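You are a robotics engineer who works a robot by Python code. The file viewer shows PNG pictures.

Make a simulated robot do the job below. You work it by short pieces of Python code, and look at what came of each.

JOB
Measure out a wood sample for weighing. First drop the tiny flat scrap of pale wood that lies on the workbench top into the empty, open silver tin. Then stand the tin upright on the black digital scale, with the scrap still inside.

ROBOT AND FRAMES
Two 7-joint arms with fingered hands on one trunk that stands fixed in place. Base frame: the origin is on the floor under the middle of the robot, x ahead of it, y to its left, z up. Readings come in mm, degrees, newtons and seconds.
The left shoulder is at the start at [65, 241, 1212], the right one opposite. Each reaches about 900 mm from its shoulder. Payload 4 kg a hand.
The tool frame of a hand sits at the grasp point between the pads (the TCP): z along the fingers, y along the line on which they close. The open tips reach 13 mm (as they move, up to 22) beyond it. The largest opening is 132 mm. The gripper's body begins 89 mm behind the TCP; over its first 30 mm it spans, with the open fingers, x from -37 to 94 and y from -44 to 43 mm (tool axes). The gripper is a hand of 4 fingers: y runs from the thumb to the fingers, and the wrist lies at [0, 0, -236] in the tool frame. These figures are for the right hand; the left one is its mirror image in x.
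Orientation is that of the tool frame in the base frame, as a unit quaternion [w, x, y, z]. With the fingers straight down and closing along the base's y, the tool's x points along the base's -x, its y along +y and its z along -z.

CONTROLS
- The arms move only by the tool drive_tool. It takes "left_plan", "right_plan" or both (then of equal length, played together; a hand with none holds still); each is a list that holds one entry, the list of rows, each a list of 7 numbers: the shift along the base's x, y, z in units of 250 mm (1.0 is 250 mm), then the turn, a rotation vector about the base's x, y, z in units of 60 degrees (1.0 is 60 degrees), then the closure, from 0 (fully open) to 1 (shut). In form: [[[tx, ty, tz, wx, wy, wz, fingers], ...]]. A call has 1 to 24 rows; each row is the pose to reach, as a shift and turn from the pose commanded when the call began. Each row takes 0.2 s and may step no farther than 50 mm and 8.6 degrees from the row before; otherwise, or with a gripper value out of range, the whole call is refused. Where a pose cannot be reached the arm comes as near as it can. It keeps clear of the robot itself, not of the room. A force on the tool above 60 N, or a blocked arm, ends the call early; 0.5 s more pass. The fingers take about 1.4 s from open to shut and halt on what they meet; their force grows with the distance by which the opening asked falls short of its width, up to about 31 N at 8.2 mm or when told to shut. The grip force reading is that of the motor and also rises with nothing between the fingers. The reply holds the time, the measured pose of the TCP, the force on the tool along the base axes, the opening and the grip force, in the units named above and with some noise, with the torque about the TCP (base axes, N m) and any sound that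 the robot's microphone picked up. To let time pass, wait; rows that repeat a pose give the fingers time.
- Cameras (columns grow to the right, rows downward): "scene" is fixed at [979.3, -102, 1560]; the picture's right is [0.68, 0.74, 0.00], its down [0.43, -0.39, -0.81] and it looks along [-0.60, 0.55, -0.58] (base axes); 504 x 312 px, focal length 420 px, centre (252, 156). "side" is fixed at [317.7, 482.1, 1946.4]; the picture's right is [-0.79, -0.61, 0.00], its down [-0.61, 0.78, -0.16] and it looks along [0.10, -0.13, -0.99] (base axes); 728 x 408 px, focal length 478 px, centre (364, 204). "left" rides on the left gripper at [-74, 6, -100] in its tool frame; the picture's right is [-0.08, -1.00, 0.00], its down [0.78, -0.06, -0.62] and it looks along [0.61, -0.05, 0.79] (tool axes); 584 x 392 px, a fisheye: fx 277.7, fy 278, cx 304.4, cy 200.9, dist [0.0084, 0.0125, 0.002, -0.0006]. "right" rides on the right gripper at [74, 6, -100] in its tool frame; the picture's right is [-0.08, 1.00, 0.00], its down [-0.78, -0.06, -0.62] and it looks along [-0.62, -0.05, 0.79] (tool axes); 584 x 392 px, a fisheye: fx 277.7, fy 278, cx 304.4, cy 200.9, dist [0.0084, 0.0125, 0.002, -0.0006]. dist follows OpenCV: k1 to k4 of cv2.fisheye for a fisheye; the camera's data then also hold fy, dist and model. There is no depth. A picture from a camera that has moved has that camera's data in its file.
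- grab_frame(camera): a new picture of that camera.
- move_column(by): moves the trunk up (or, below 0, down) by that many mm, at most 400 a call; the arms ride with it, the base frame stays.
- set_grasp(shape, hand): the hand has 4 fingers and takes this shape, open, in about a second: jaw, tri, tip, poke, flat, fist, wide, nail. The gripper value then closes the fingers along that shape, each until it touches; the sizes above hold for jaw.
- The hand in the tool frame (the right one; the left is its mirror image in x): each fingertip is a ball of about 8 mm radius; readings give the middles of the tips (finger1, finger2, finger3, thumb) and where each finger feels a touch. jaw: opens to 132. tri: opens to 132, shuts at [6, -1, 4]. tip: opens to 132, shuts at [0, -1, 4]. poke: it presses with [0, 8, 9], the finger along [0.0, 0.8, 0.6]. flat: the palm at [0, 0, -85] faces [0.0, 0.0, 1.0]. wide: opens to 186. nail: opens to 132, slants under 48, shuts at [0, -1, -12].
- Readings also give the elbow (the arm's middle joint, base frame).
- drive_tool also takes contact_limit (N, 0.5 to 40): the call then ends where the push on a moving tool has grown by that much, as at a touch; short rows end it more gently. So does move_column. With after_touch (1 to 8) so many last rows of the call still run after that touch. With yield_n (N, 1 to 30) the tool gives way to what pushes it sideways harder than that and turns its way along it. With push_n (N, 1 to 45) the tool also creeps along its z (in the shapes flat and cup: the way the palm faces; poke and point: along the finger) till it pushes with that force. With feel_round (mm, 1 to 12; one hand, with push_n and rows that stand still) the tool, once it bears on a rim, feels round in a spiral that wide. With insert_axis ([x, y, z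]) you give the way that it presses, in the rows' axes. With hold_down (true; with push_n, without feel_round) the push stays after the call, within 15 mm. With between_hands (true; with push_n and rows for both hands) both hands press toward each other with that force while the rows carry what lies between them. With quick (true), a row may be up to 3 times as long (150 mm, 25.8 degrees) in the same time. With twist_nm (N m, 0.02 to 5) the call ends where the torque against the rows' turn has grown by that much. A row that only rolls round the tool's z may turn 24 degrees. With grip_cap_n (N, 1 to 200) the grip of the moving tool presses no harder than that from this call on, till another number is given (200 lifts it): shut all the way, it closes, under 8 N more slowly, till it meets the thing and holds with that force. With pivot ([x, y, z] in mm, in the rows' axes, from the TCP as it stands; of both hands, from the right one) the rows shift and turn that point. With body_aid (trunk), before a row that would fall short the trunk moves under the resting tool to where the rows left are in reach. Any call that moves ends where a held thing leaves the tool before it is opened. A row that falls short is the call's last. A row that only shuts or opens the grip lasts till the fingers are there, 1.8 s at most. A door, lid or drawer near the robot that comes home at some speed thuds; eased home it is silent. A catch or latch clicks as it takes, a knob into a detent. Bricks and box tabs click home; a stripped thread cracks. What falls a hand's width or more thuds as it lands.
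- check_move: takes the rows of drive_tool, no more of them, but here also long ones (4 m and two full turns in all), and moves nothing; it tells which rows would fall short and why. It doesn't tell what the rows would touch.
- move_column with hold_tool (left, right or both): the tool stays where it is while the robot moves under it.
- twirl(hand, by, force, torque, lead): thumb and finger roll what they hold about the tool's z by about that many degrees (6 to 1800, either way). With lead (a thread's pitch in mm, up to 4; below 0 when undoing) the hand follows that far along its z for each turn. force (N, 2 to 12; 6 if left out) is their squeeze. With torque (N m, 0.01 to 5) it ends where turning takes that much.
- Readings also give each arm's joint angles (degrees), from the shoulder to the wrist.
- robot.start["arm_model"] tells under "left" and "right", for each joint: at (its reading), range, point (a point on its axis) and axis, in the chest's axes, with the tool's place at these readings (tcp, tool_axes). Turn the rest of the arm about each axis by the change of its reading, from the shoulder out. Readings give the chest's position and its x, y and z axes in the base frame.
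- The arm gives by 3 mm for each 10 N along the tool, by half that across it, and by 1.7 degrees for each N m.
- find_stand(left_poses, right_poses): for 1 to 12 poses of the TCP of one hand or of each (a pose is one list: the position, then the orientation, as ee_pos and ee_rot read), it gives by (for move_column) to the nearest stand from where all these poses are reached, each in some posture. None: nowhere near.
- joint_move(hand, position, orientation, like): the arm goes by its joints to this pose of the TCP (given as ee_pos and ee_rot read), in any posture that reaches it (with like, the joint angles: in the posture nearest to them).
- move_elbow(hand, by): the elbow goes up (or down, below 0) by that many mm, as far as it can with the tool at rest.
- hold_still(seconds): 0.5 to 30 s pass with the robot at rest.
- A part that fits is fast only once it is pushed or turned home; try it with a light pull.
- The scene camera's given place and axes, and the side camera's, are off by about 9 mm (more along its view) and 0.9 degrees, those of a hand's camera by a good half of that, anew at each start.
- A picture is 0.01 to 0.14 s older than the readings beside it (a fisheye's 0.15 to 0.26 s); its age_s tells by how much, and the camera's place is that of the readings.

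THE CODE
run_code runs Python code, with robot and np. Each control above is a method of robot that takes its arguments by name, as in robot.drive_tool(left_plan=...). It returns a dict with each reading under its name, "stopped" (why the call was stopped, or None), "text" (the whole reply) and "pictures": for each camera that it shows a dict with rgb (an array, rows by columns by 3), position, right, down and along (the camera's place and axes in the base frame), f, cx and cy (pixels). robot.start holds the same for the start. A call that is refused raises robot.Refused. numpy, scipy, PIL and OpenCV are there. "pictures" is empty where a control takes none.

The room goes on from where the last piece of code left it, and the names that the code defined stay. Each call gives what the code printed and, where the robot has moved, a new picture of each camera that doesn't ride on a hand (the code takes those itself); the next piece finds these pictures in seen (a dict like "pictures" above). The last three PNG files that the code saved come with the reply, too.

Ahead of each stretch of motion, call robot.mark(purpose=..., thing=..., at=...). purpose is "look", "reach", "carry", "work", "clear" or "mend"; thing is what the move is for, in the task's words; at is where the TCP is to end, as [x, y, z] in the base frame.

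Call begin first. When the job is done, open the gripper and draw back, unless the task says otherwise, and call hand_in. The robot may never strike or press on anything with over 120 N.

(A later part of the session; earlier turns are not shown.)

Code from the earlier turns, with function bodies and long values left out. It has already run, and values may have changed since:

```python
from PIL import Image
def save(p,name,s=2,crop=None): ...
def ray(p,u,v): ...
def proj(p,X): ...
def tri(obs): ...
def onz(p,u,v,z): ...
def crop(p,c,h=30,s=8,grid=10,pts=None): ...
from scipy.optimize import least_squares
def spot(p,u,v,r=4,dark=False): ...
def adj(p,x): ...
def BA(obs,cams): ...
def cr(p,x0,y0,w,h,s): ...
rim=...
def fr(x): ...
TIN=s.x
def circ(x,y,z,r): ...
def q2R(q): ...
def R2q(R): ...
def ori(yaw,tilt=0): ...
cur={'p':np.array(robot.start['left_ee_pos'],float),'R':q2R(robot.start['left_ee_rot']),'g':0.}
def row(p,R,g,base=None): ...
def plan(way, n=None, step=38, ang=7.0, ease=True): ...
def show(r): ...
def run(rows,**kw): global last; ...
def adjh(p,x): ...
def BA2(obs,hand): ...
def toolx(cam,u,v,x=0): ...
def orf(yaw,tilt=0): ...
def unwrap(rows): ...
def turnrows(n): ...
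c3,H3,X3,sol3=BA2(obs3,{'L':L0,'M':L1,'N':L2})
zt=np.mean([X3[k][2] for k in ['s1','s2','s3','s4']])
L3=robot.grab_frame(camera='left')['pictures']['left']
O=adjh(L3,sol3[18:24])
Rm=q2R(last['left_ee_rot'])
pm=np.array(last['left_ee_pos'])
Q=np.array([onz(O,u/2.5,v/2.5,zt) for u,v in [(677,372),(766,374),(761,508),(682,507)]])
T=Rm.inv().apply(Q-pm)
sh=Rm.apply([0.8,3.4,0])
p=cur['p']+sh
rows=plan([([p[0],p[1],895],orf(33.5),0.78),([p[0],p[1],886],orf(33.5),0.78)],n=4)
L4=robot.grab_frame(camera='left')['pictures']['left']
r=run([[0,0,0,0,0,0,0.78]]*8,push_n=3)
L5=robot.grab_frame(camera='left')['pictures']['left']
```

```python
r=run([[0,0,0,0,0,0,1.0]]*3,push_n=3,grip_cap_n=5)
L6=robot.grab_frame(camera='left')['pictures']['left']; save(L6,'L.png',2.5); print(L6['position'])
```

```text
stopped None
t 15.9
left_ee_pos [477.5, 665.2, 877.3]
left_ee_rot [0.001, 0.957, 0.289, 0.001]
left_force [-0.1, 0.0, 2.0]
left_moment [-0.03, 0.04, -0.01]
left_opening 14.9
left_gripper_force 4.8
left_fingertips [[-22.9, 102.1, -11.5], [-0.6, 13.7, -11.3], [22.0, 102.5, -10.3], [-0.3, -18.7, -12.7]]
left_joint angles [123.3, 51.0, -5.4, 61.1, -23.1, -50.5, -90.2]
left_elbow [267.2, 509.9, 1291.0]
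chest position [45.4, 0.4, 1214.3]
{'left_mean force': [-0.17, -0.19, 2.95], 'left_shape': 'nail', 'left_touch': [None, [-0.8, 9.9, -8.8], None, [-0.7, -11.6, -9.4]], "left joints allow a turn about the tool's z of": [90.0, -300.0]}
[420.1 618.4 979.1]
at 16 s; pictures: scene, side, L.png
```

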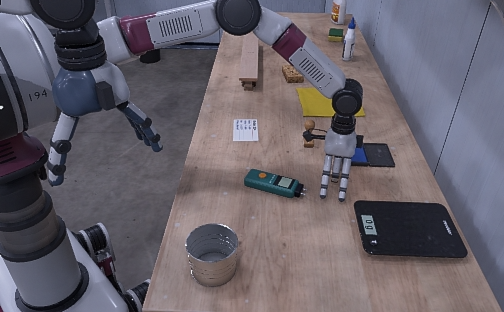

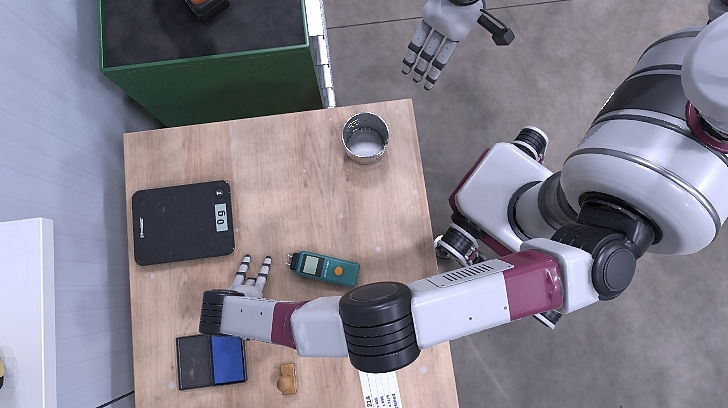

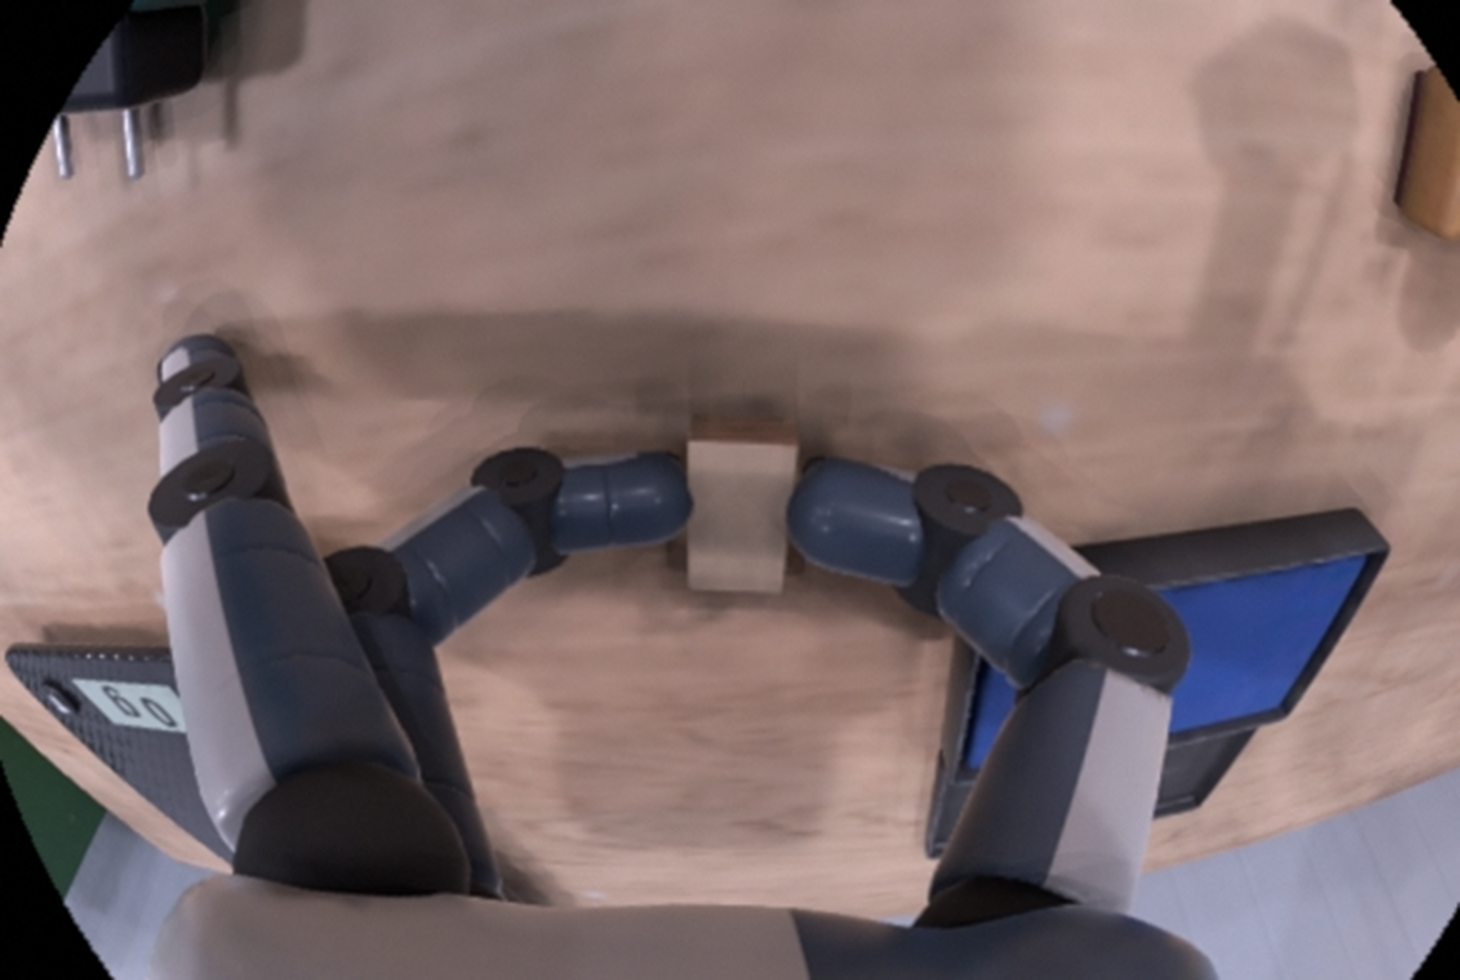

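```python
robot.mark(purpose='carry',thing='tiny flat scrap of pale wood',at=[505,229,964])
r=run([[0,0,8*i/250,0,0,0,1.0] for i in range(1,6)])
L7=robot.grab_frame(camera='left')['pictures']['left']; save(L7,'L.png',2); print(L7['position'])
def fr2(x):
    return [np.linalg.norm(onz(c3[c],*q,x[2])[:2]-x[:2])-x[3] for c,pts in rim.items() for q in pts]
TIN=least_squares(fr2,TIN).x; print(TIN)
```

```text
stopped None
t 17.4
left_ee_pos [476.1, 665.0, 914.2]
left_ee_rot [0.001, 0.957, 0.289, 0.001]
left_force [-0.3, 0.6, 0.5]
left_moment [0.02, -0.02, 0.01]
left_opening 14.4
left_gripper_force 4.8
left_fingertips [[-23.6, 92.3, -3.3], [-0.6, 13.7, -11.3], [23.7, 92.4, -3.5], [-0.3, -18.7, -12.7]]
left_joint angles [130.4, 50.1, -9.1, 63.5, -24.3, -53.2, -89.3]
left_elbow [258.8, 506.1, 1321.8]
chest position [45.7, 0.7, 1214.3]
{'left_shape': 'nail', 'left_touch': [None, [0.0, 8.0, -11.4], None, [0.0, -9.9, -11.5]], "left joints allow a turn about the tool's z of": [90.0, -300.0]}
[ 420.   618.  1015.6]
[506.16709592 227.62595645 960.14778727  49.57971833]
at 17 s; pictures: scene, side, L.png
```

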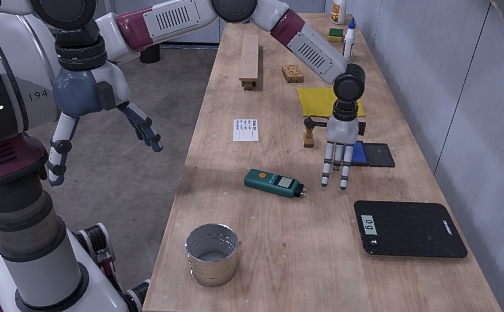

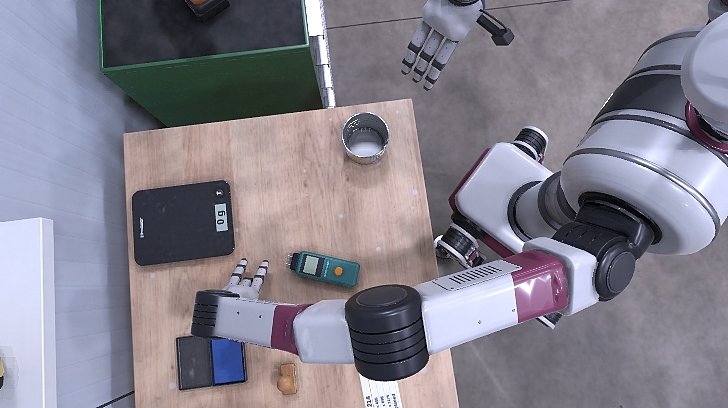

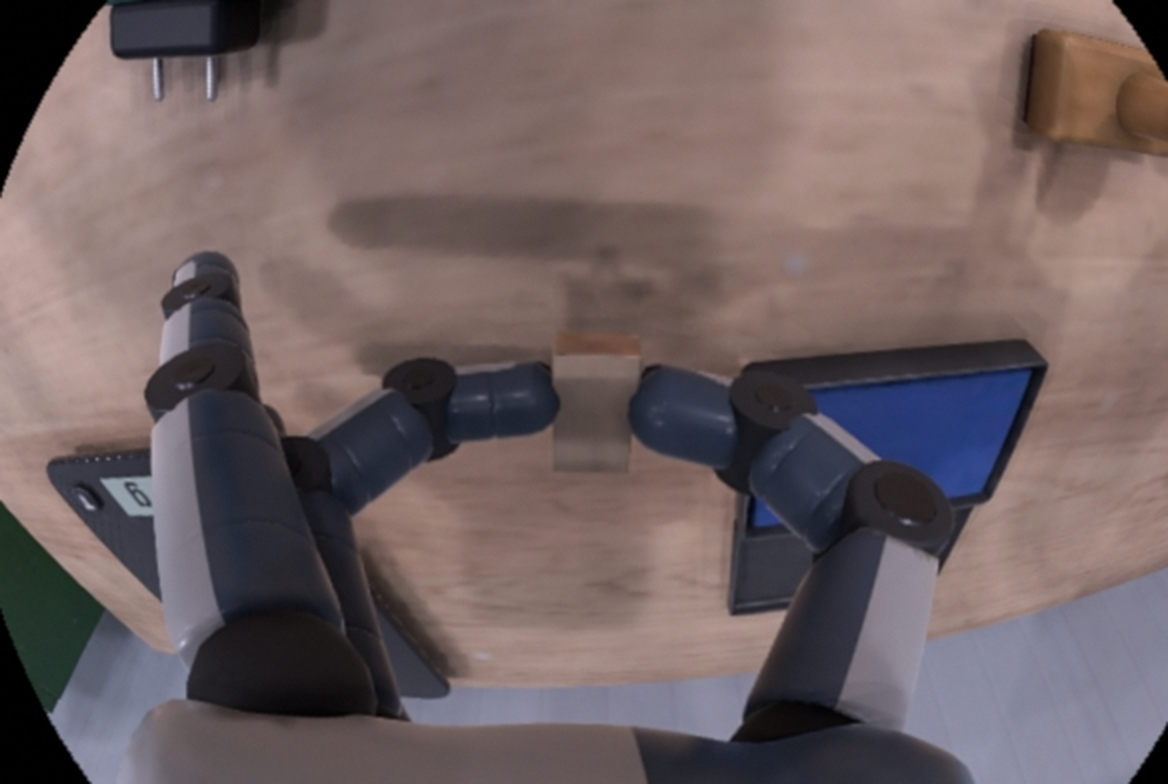

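```python
way=[([478,650,955],orf(33,1),1.0),([490,500,1025],orf(24,16),1.0),([503,300,1032],orf(13,32),1.0),([506,238,1015],orf(10,35),1.0),([506,228,988],orf(10,35),1.0)]
rows=plan(way,n=24); print(len(rows))
ck=robot.check_move(left_plan=[rows]); print(ck['text'])
if 'every row is in reach' in ck['text']:
    r=run(rows)
    L8=robot.grab_frame(camera='left')['pictures']['left']; save(L8,'L.png',2.5); print(L8['position'])
```

```text
24
every row is in reach
left fingertips at the last pose, as now bent (base frame): [[501.0, 134.0, 975.0], [502.0, 213.0, 995.0], [538.0, 140.0, 1002.0], [495.0, 244.0, 996.0]]
stopped None
t 23.4
left_ee_pos [505.9, 225.4, 986.1]
left_ee_rot [-0.024, 0.951, 0.082, 0.297]
left_force [-0.5, 0.2, -0.4]
left_moment [0.03, 0.0, -0.01]
left_opening 13.8
left_gripper_force 4.7
left_fingertips [[-22.9, 89.7, -2.8], [0.6, 14.6, -10.1], [22.2, 89.7, -2.5], [-0.4, -17.3, -13.2]]
left_joint angles [150.7, -6.9, 4.5, 134.8, 18.2, 22.3, -90.4]
left_elbow [271.8, 195.8, 1480.1]
chest position [45.5, 0.5, 1214.5]
{'left_shape': 'nail', 'left_touch': [None, [-0.6, 8.6, -11.2], None, [-0.3, -10.4, -12.6]], "left joints allow a turn about the tool's z of": [40.0, -350.0]}
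[ 390.5  199.8 1027.5]
at 23 s; pictures: scene, side, L.png
```

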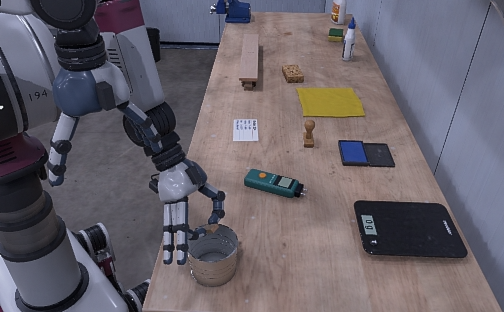

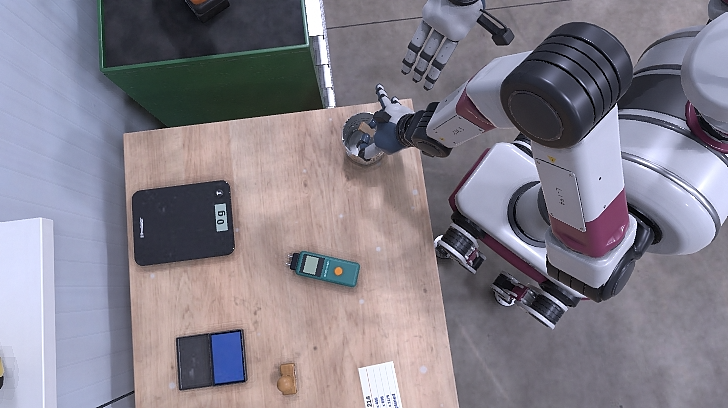

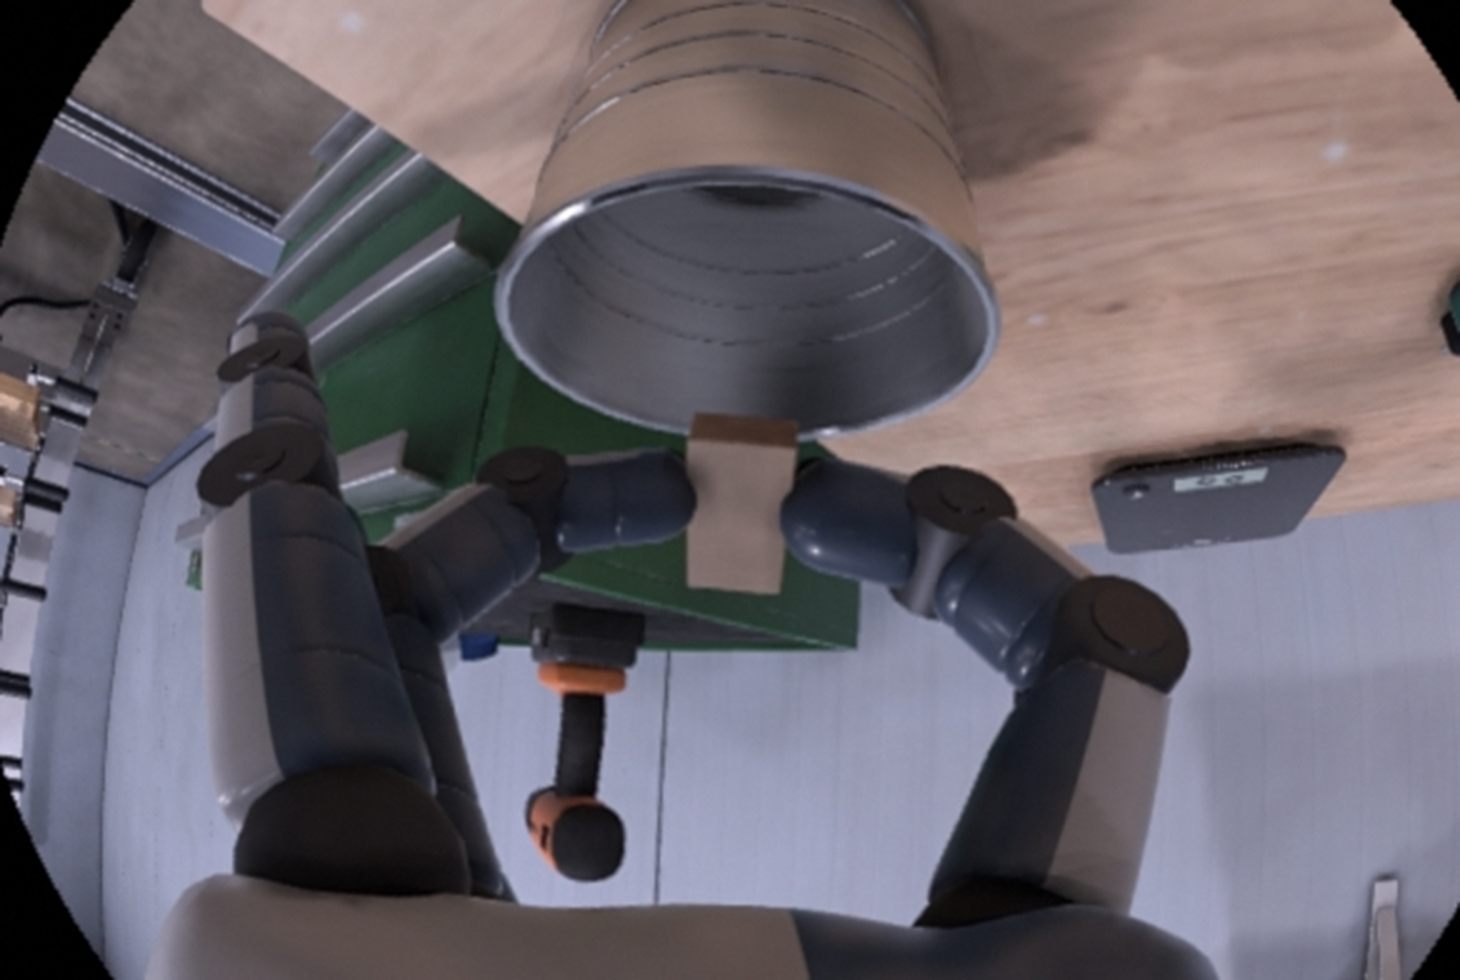

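```python
E=adjh(L8,sol3[18:24])
rp=np.array([(750,176),(503,300),(994,315),(600,200),(900,209),(580,389),(920,398),(830,431),(680,428),(525,250),(975,262)])/2.5
def fr3(x): return [np.linalg.norm(onz(E,*q,x[2])[:2]-x[:2])-x[3] for q in rp]+[(x[3]-49.6)*1.0,(x[2]-960)*0.3]
s=least_squares(fr3,TIN); print(s.x.round(1),np.round(s.fun,1)); TIN2=s.x
print(onz(E,350/2.5,21/2.5,880),X3['f'],onz(E,1336/2.5,150/2.5,880),X3['b'],onz(E,1036/2.5,319/2.5,880),X3['h'])
print(cur['p'])
```

```text
[508.3 226.1 958.   49. ] [-0.4  0.5  0.6 -0.7  0.4 -1.4 -2.9  0.7  1.7 -0.3  1.1 -0.6 -0.6]
[498.27706494 115.34323808 880.        ] [496.72409275 117.28813705 879.98927235] [451.16660252 388.03455462 880.        ] [448.88072375 392.31998023 879.99667969] [580.80981285 356.33742303 880.        ] [579.68046745 360.08886971 879.98284582]
[506. 228. 988.]
at 23 s; pictures: none, as the robot has not moved
```

```python
rows=plan([([508.5,229,966],orf(10,35),1.0)],n=3)
rows.append(rows[-1][:6]+[1.0]); rows.append(rows[-1][:6]+[0.76]); rows.append(rows[-1][:6]+[0.76])
r=run(rows); print(r['text'][:200])
L9=robot.grab_frame(camera='left')['pictures']['left']; save(L9,'L.png',2)
D9=robot.grab_frame(camera='side')['pictures']['side']; S9=robot.grab_frame(camera='scene')['pictures']['scene']
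Image.fromarray(np.hstack([crop(S9,(205,245),50,7),crop(D9,(368,132),50,7)])).save('a.png')
```

```text
stopped None
t 25.7
left_ee_pos [507.4, 229.6, 963.3]
left_ee_rot [-0.026, 0.95, 0.083, 0.3]
left_force [0.1, 0.1, -0.6]
left_moment [0.0, -0.01, 0.0]
left_opening 31.5
left_gripper_force 0.2
left_fingertips [[-22.5, 102.0, -11.3], [0.7, 24.0, -11.5], [23.2, 101.0, -11.0], [0.4, -25.6, -12.3]]
left_joint angles [146.1, -6.0, 4.2, 133.8, 17.9, 26.4, -90.9]
left_elbow [294.1, 205.2, 1467.2]
chest position [45.7, 0.7, 1214.2]
{'left_mean force': [-0.05, -0.15, 0.07], 'left_shape': 'nail', "left joints allow a turn about the tool's z of": [40.0, -350.0]}
t: 25.7
left_ee_pos: [507.4, 229.6, 963.3]
left_ee_rot: [-0.026, 0.95, 0.083, 0.3]
left_force: [0.1, 0.1, -0.6]
left_mean force: [-0.05, -0.15, 0.07]
left_moment: [0.0, -0.01, 0.0]
left_opening: 31.5
at 26 s; pictures: scene, side, L.png, a.png
```

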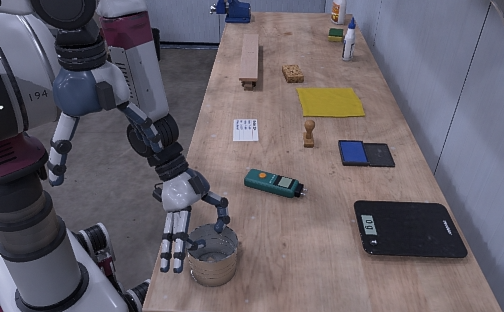

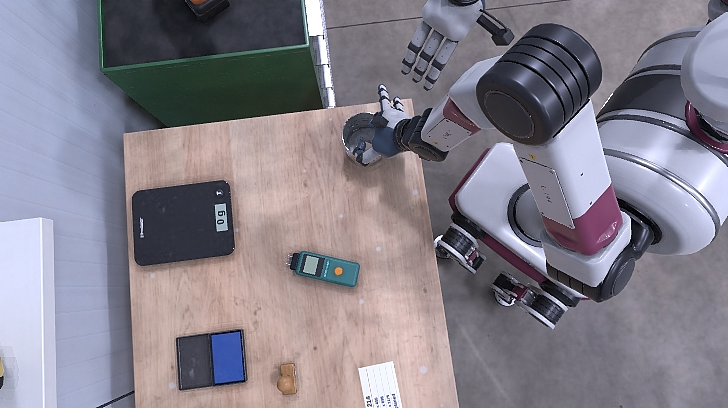

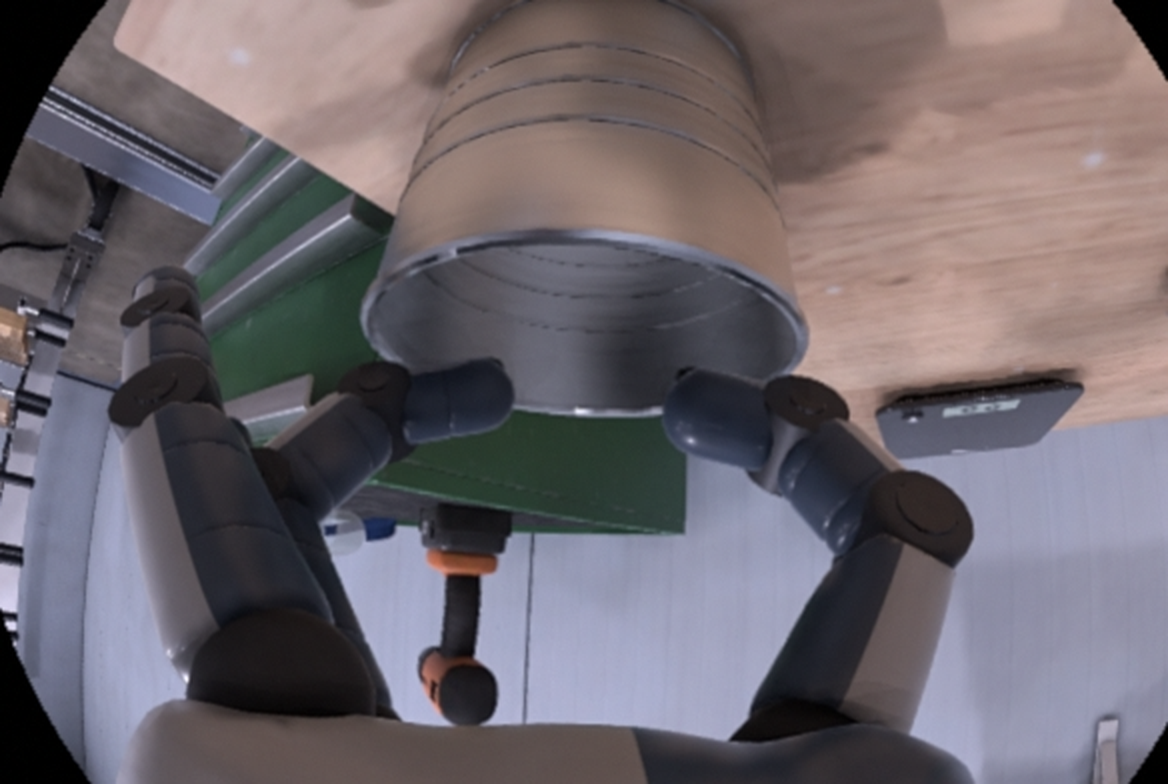

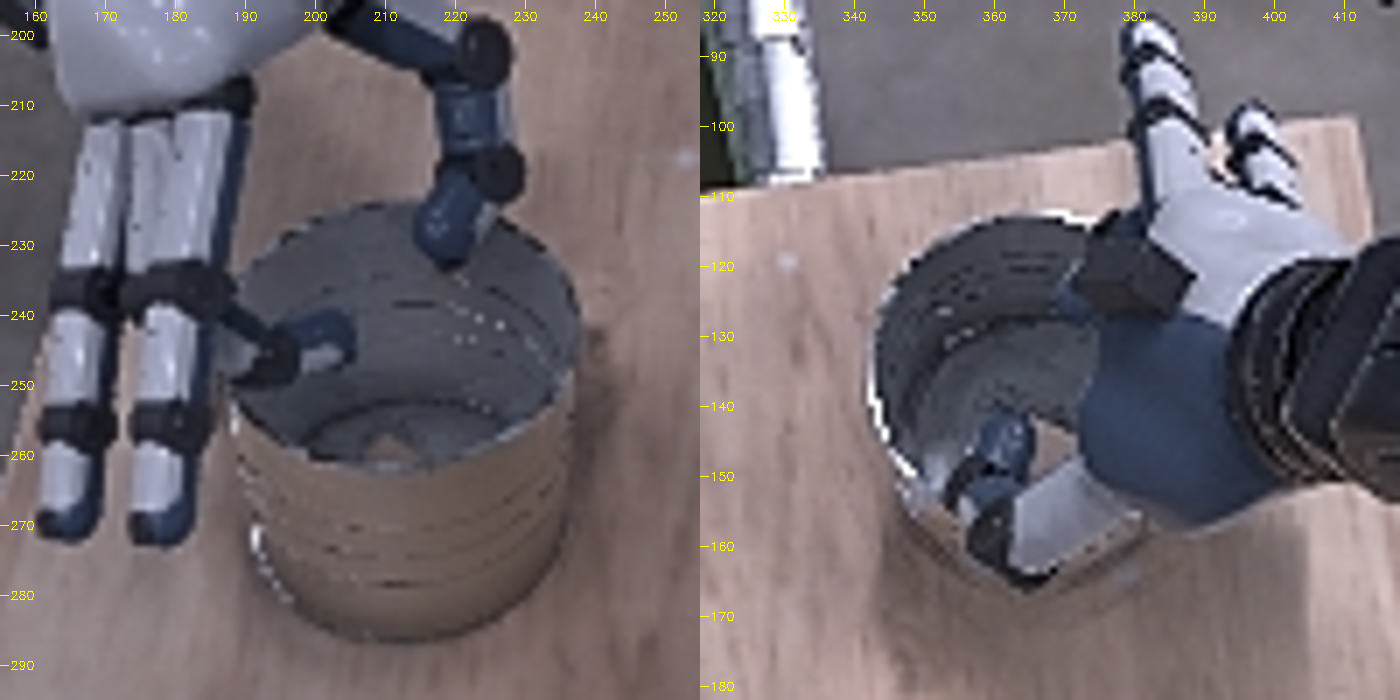

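```python
robot.mark(purpose='clear',thing='tiny flat scrap of pale wood',at=[503,227,1004])
rows=plan([([506,228,988],orf(10,35),0.72),([503,227,1006],orf(10,35),0.3)],n=4)
r=run(rows)
robot.mark(purpose='reach',thing='open silver tin',at=[502,226,928])
r=robot.set_grasp(shape='jaw',hand='left'); show(r); cur['g']=0.
Da=robot.grab_frame(camera='side')['pictures']['side']; Sa=robot.grab_frame(camera='scene')['pictures']['scene']; La=robot.grab_frame(camera='left')['pictures']['left']
Image.fromarray(np.hstack([crop(Sa,(205,235),50,7),crop(Da,(368,132),50,7)])).save('a.png'); save(La,'L.png',2.5)
```

```text
stopped None
t 27.0
left_ee_pos [503.7, 226.9, 1002.1]
left_ee_rot [-0.026, 0.95, 0.083, 0.3]
left_force [-0.2, -0.2, -0.5]
left_moment [0.01, 0.03, -0.03]
left_opening 101.3
left_gripper_force 0.1
left_fingertips [[-22.8, 102.1, -11.5], [0.1, 51.5, 4.1], [23.3, 101.5, -11.7], [-0.3, -51.5, 3.5]]
left_joint angles [154.1, -7.4, 4.3, 135.5, 18.6, 19.8, -90.8]
left_elbow [256.4, 191.5, 1493.6]
chest position [45.7, 0.7, 1214.2]
{'left_shape': 'nail', "left joints allow a turn about the tool's z of": [50.0, -350.0]}
stopped None
t 27.9
left_ee_pos [503.8, 227.0, 1002.1]
left_ee_rot [-0.026, 0.95, 0.083, 0.3]
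left_force [0.5, 0.9, -0.8]
left_moment [0.02, 0.0, 0.01]
left_opening 130.6
left_gripper_force 0.1
left_fingertips [[-23.5, 74.6, 5.4], [-0.1, 73.3, 5.6], [22.9, 75.1, 4.8], [-0.3, -74.0, 3.6]]
left_joint angles [154.1, -7.4, 4.3, 135.5, 18.6, 19.8, -90.8]
left_elbow [256.4, 191.5, 1493.6]
chest position [45.7, 0.7, 1214.2]
{'left_shape': 'jaw'}
at 28 s; pictures: scene, side, a.png, L.png
```

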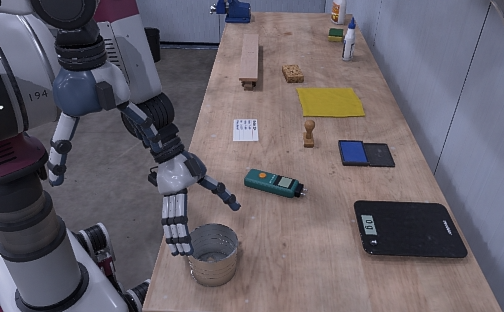

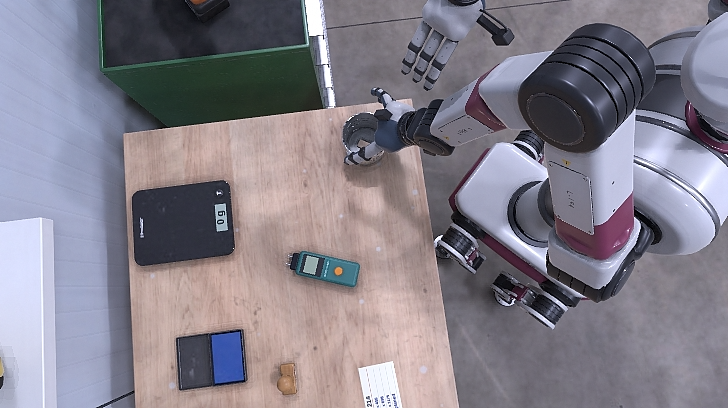

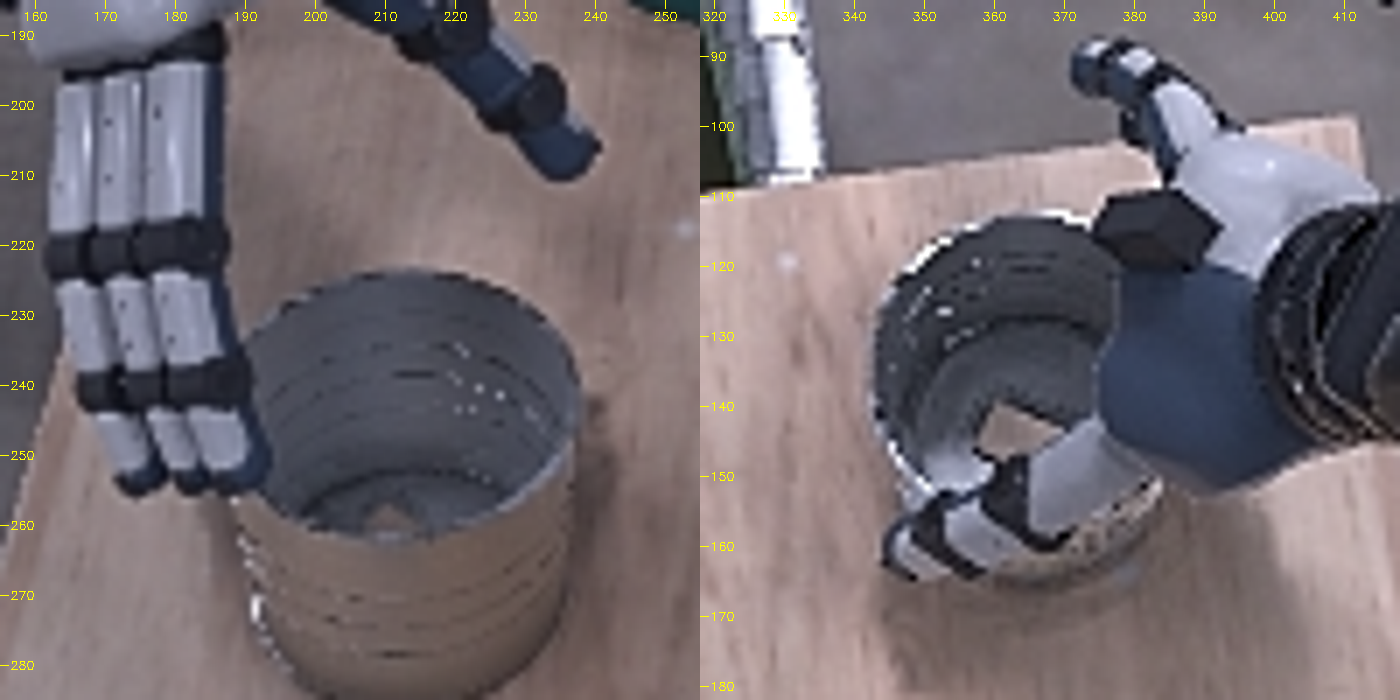

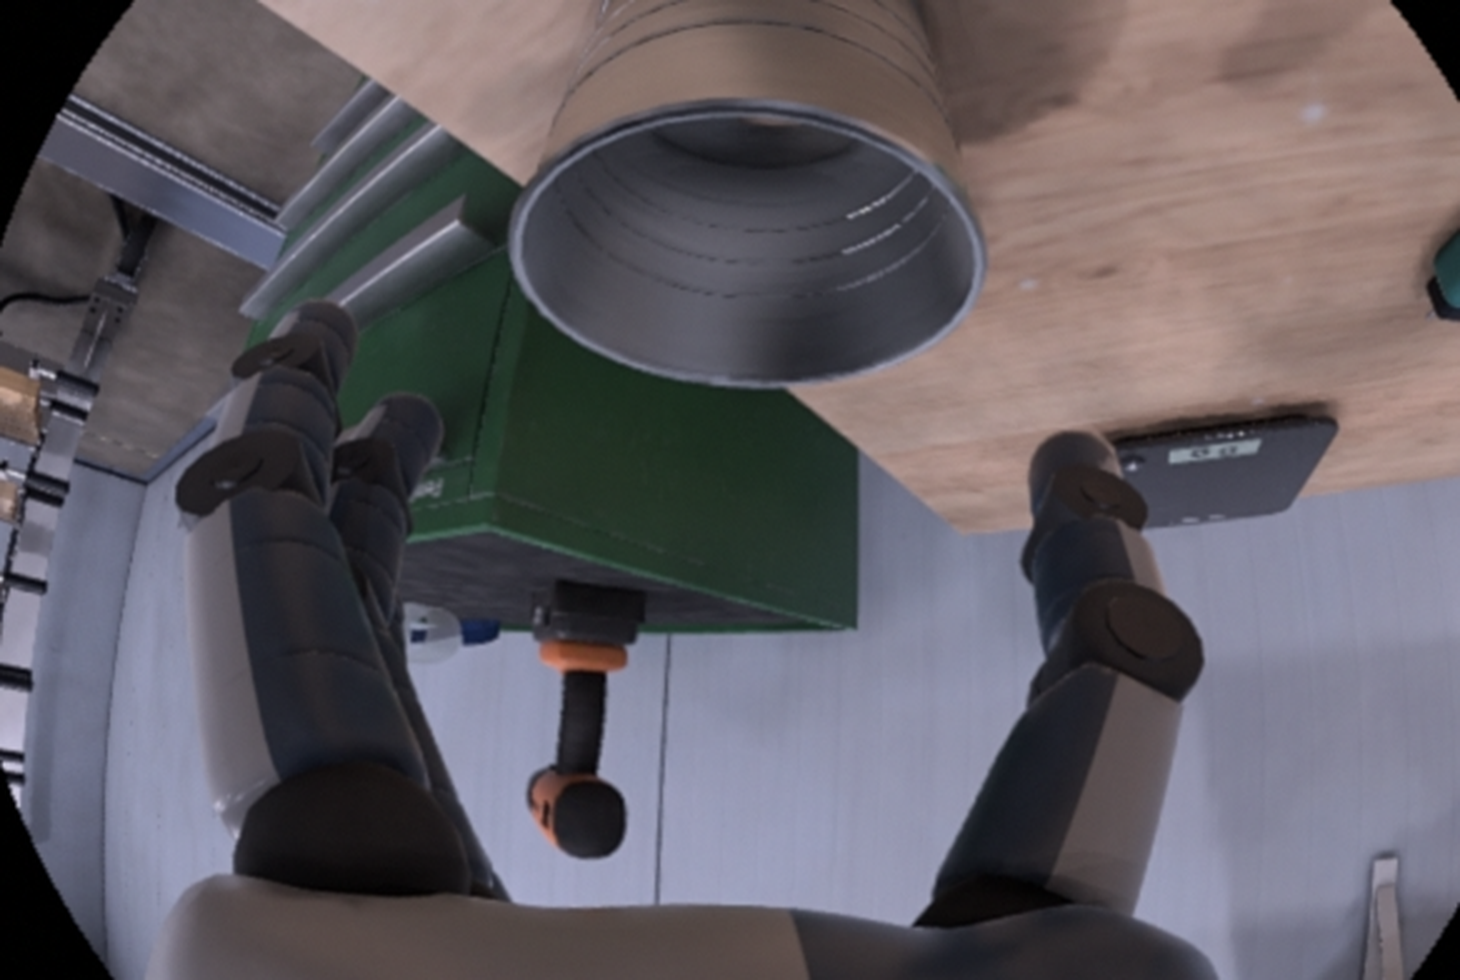

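```python
F=adjh(La,sol3[18:24]); Rm=q2R(r['left_ee_rot']); pm=np.array(r['left_ee_pos'])
print('thumb',[toolx(F,u/2.5,v/2.5,x) for u,v,x in [(1072,470,0),(1100,495,-11),(1138,625,-12),(1040,585,0),(1035,700,0),(935,890,0)]])
print('f1',[toolx(F,u/2.5,v/2.5,x) for u,v,x in [(320,335,-23),(272,355,-32),(235,472,-32)]])
print('f2',[toolx(F,u/2.5,v/2.5,x) for u,v,x in [(405,428,0),(360,455,-9)]])
rp=np.array([(750,106),(517,245),(980,255),(620,127),(880,135),(600,345),(900,352),(750,381),(680,373),(545,180),(950,192)])/2.5
E=F; s=least_squares(fr3,TIN); print(s.x.round(1),np.round(s.fun,1)); TIN3=s.x
print(cur['p'],pm)
```

```text
thumb [array([  0. , -69.1,   5.3]), array([-11. , -61.4, -18.1]), array([-12. , -54.4, -49.2]), array([  0. , -49.6, -29.4]), array([  0. , -41.7, -52.6]), array([  0. , -22.5, -79.3])]
f1 [array([-23. ,  82.6,   2.6]), array([-32. ,  74. , -22.9]), array([-32. ,  60.2, -52.1])]
f2 [array([ 0. , 69.9,  6. ]), array([ -9. ,  67. , -16.4])]
[507.7 226.3 958.8  49.4] [ 0.1  0.1  0.4 -0.1  0.5 -0.1 -1.   0.3  0.4 -0.6 -0.3 -0.2 -0.4]
[ 503.  227. 1006.] [ 503.8  227.  1002.1]
at 28 s; pictures: none, as the robot has not moved
```

```python
robot.mark(purpose='reach',thing='open silver tin',at=[504,228,939])
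rows=plan([([504,228,975],orf(10,35),0.0),([504.4,228,941],orf(10,35),0.0)],n=7)
r=run(rows)
Lb=robot.grab_frame(camera='left')['pictures']['left']
if not r['stopped'] and np.linalg.norm(r['left_force'])<3 and 'left_touch' not in r:
    r=run([[0,0,0,0,0,0,0.2],[0,0,0,0,0,0,0.3],[0,0,0,0,0,0,0.42],[0,0,0,0,0,0,0.42]],grip_cap_n=12)
Lc=robot.grab_frame(camera='left')['pictures']['left']
save(np.vstack([Lb['rgb'],Lc['rgb']]),'L.png',2)
```

```text
stopped None
t 29.8
left_ee_pos [503.7, 229.1, 938.7]
left_ee_rot [-0.026, 0.95, 0.083, 0.3]
left_force [-0.2, 0.5, -0.4]
left_moment [-0.01, 0.0, -0.02]
left_opening 130.7
left_gripper_force 0.1
left_fingertips [[-22.1, 75.1, 5.7], [-0.2, 73.2, 4.8], [23.0, 73.5, 5.0], [0.3, -75.0, 3.0]]
left_joint angles [141.6, -5.6, 4.7, 133.7, 17.6, 30.8, -90.5]
left_elbow [316.7, 205.4, 1448.0]
chest position [45.7, -0.1, 1213.6]
{'left_shape': 'jaw', "left joints allow a turn about the tool's z of": [40.0, -350.0]}
stopped None
t 32.4
left_ee_pos [504.3, 226.9, 938.2]
left_ee_rot [-0.026, 0.95, 0.082, 0.301]
left_force [-0.4, -0.8, 0.8]
left_moment [0.04, -0.02, 0.01]
left_opening 87.7
left_gripper_force 12.2
left_fingertips [[-23.0, 49.0, 4.9], [0.4, 53.5, 4.7], [22.6, 50.8, 5.1], [0.4, -56.0, 3.8]]
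left_joint angles [141.6, -5.7, 4.7, 133.7, 17.7, 30.8, -90.4]
left_elbow [316.4, 204.0, 1446.7]
chest position [45.7, -0.2, 1213.5]
{'left_mean force': [0.02, -0.07, 0.01], 'left_shape': 'jaw', 'left_touch': [[-21.0, 43.1, 6.7], [-0.8, 48.3, 4.8], [21.9, 44.4, 4.5], [0.9, -49.4, 2.8]], "left joints allow a turn about the tool's z of": [40.0, -350.0]}
at 32 s; pictures: scene, side, L.png
```

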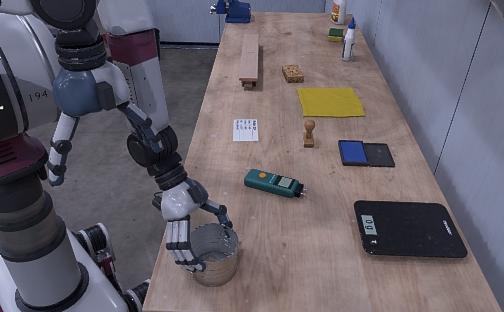

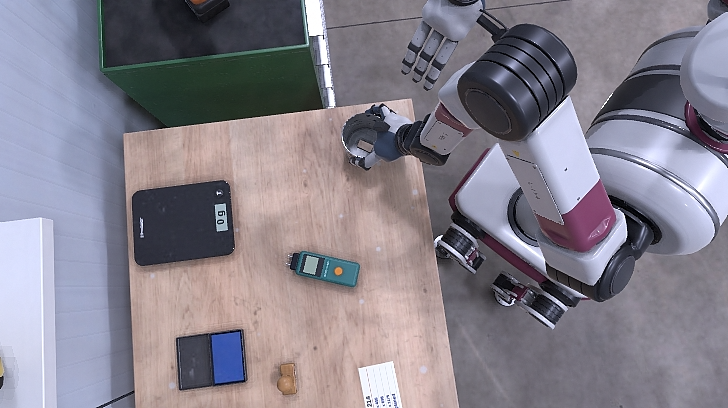

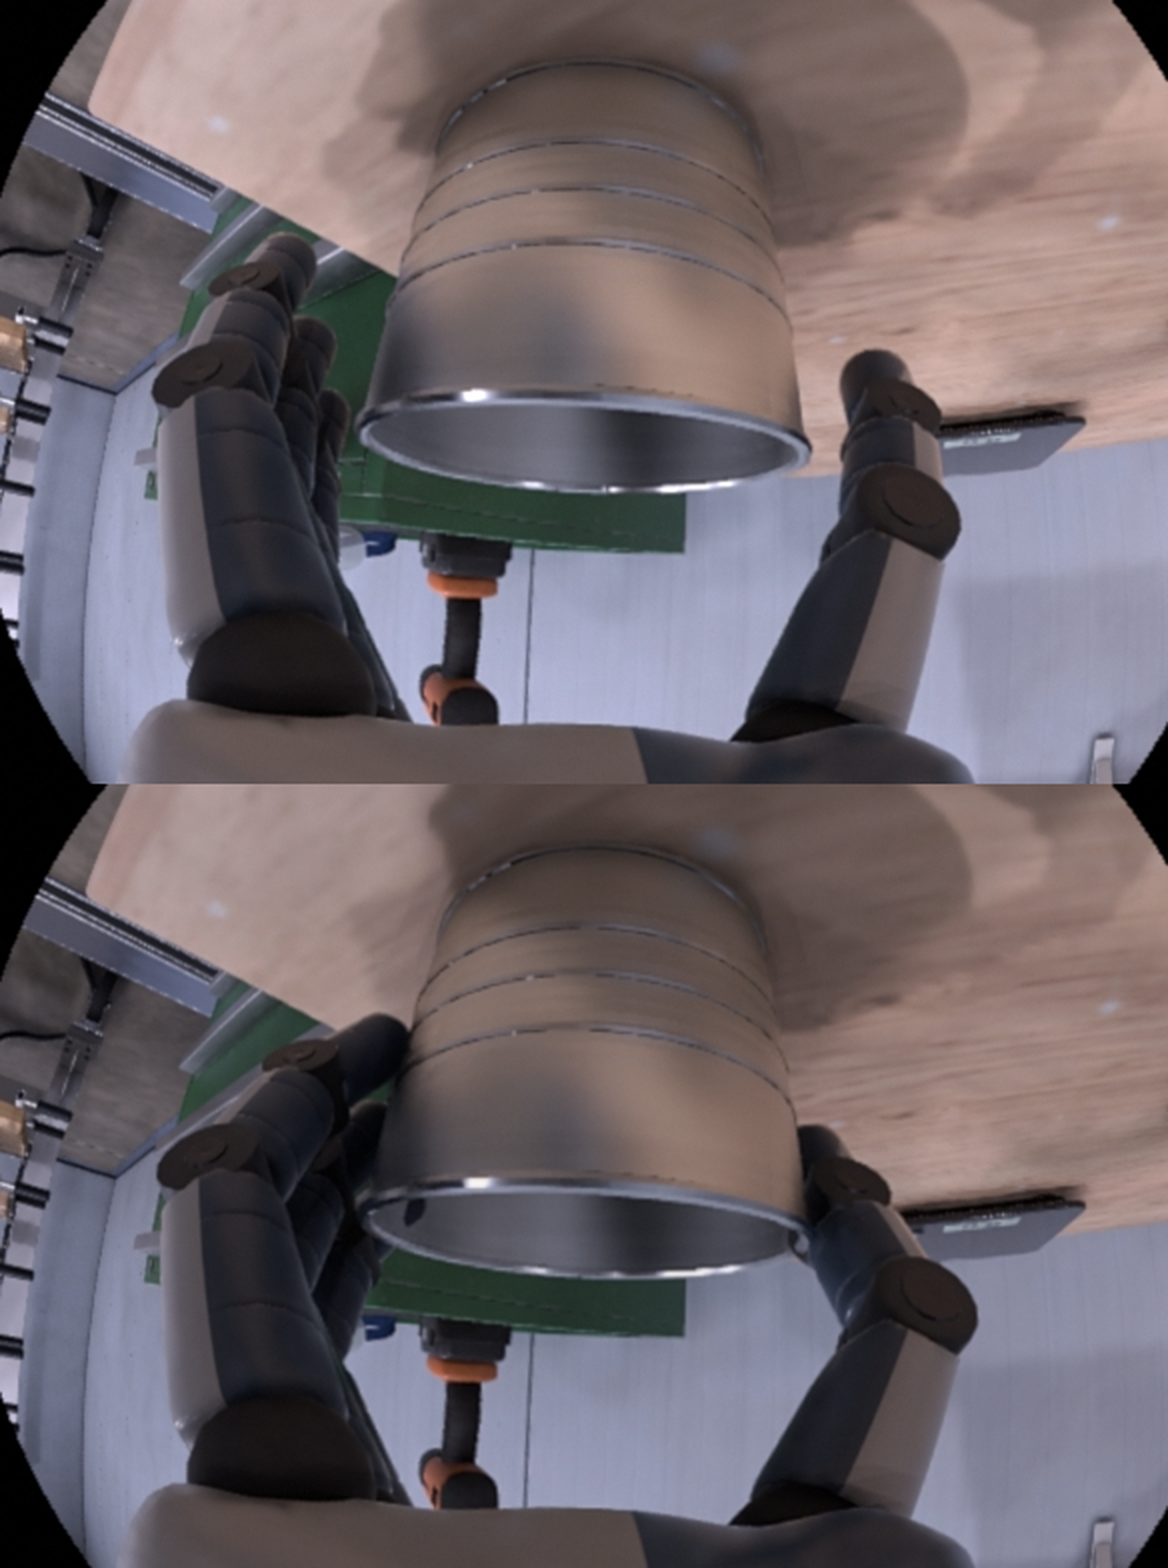

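```python
cn=np.array([onz(c3['D'],*q,898) for q in [(229.5,179.5),(235,253.5),(134.5,266.5),(131.5,191.5)]]); print(cn.round(),cn.mean(0))
print('disp',tri([(c3['S'],369.3,224.8),(c3['D'],221,217.5)]),tri([(c3['S'],447.3,227.3),(c3['D'],141.5,228)]))
PL=cn.mean(0)[:2]+[4,4]-3*np.array([np.cos(np.radians(30)),np.sin(np.radians(30))]); print(PL)
robot.mark(purpose='carry',thing='open silver tin with the scrap',at=[float(PL[0]),float(PL[1]),956])
way=[([505,229,965],orf(10,35),0.42),([525,265,1005],orf(12,35),0.42),([610,425,1018],orf(20,35),0.42),([PL[0]-10,PL[1]-17,1002],orf(29,35),0.42),([PL[0],PL[1],980],orf(30,35),0.42)]
rows=plan(way,n=24)
ck=robot.check_move(left_plan=[rows]); print(ck['text'])
if 'every row is in reach' in ck['text']:
    r=run(rows)
    Ld=robot.grab_frame(camera='left')['pictures']['left']; save(Ld,'L.png',2.5)
```

```text
[[696. 480. 898.]
 [580. 599. 898.]
 [735. 754. 898.]
 [852. 634. 898.]] [715.82869982 616.89224217 898.        ]
disp (array([656.1, 557.6, 897.2]), [0.1, 0.1]) (array([779.3, 681.6, 897.2]), [0.4, 0.4])
[717.23062361 619.39224217]
every row is in reach
left fingertips at the last pose, as now bent (base frame): [[728.0, 569.0, 960.0], [746.0, 575.0, 974.0], [761.0, 586.0, 987.0], [691.0, 669.0, 974.0]]
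stopped None
t 37.7
left_ee_pos [717.9, 620.2, 979.2]
left_ee_rot [-0.078, 0.921, 0.245, 0.292]
left_force [0.2, -0.9, -1.2]
left_moment [0.0, -0.04, 0.01]
left_opening 86.9
left_gripper_force 11.9
left_fingertips [[-23.0, 49.0, 4.9], [0.4, 53.5, 4.7], [22.6, 50.8, 5.1], [0.4, -56.0, 3.8]]
left_joint angles [117.1, 26.1, -15.8, 52.1, 9.1, -24.1, -95.8]
left_elbow [354.8, 398.5, 1309.6]
chest position [44.4, -0.0, 1213.1]
{'left_shape': 'jaw', 'left_touch': [[-21.8, 42.7, 5.7], [-0.8, 47.7, 4.7], [21.7, 44.9, 4.8], [1.5, -49.1, 4.1]], "left joints allow a turn about the tool's z of": [110.0, -290.0]}
at 38 s; pictures: scene, side, L.png
```

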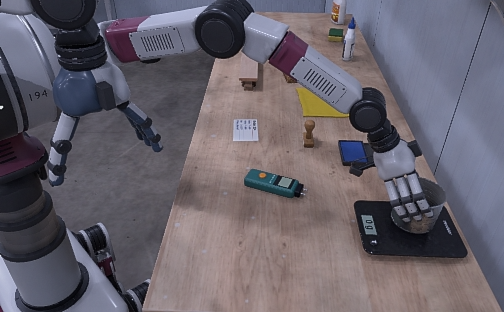

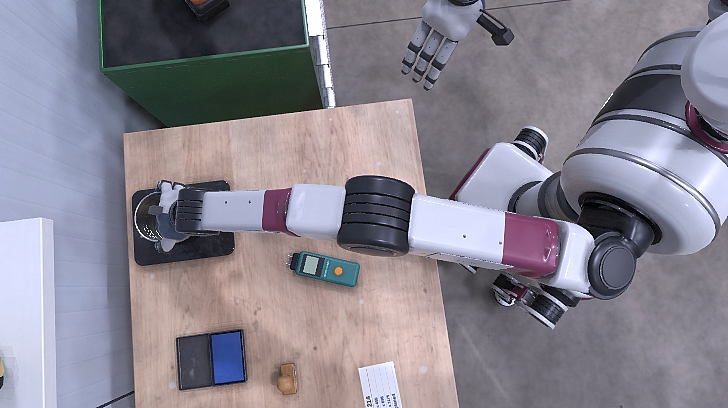

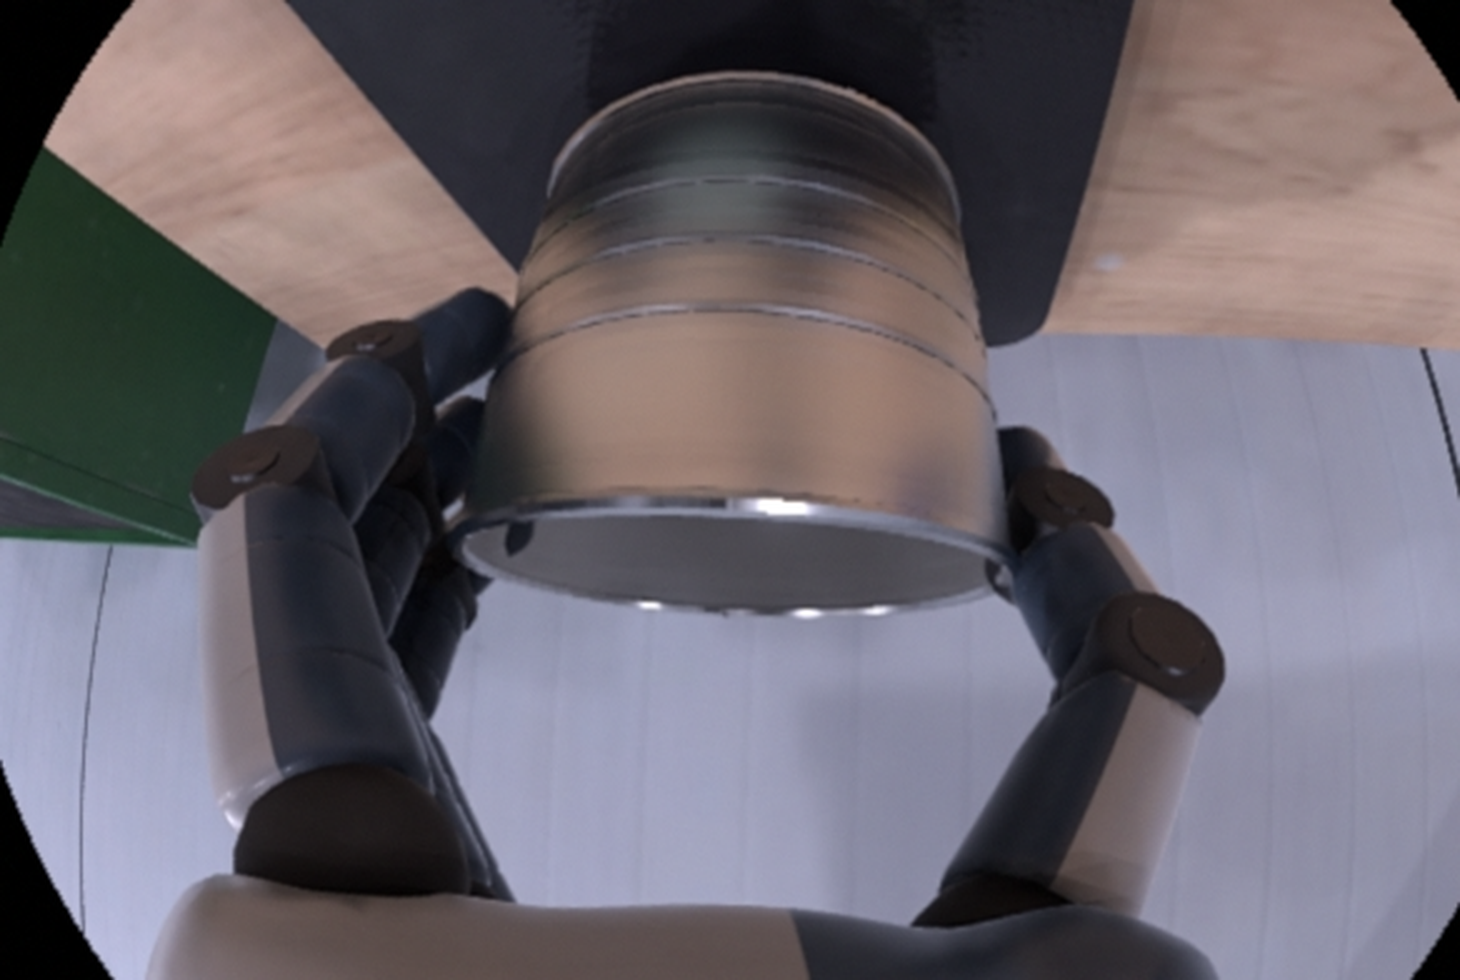

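```python
dz=[5,10,14,17,19,20.5,22,23.2,24.4,25.6,26.8,28,29.2,30.4]
r=run([[0,0,-d/250,0,0,0,0.42] for d in dz],contact_limit=2.5)
Le=robot.grab_frame(camera='left')['pictures']['left']; save(Le,'L.png',2)
Se=robot.grab_frame(camera='scene')['pictures']['scene']; Image.fromarray(crop(Se,(410,215),62,7)).save('a.png')
```

```text
stopped stopped in row 10 (left hand): the force on the tool changed by as much as was asked; the commanded pose now lies on the row's line, as far along as the tool got
t 40.1
left_ee_pos [717.2, 618.8, 957.1]
left_ee_rot [-0.079, 0.921, 0.245, 0.292]
left_force [-0.3, 0.6, -0.8]
left_moment [-0.03, 0.05, -0.01]
left_opening 86.6
left_gripper_force 11.9
left_fingertips [[-22.5, 49.3, 6.3], [0.4, 53.5, 4.7], [22.6, 50.8, 5.1], [0.4, -56.0, 3.8]]
left_joint angles [114.4, 26.4, -14.5, 51.4, 9.1, -22.4, -95.7]
left_elbow [360.4, 400.2, 1295.6]
chest position [44.2, 0.1, 1213.0]
{'left_shape': 'jaw', 'left_touch': [[-22.2, 43.2, 7.6], [-0.7, 48.0, 4.7], [22.2, 44.4, 3.5], [1.5, -49.2, 3.7]], "left joints allow a turn about the tool's z of": [110.0, -290.0], 'stopped in row 10 (left hand)': "the force on the tool changed by as much as was asked; the commanded pose now lies on the row's line, as far along as the tool got"}
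at 40 s; pictures: scene, side, L.png, a.png
```

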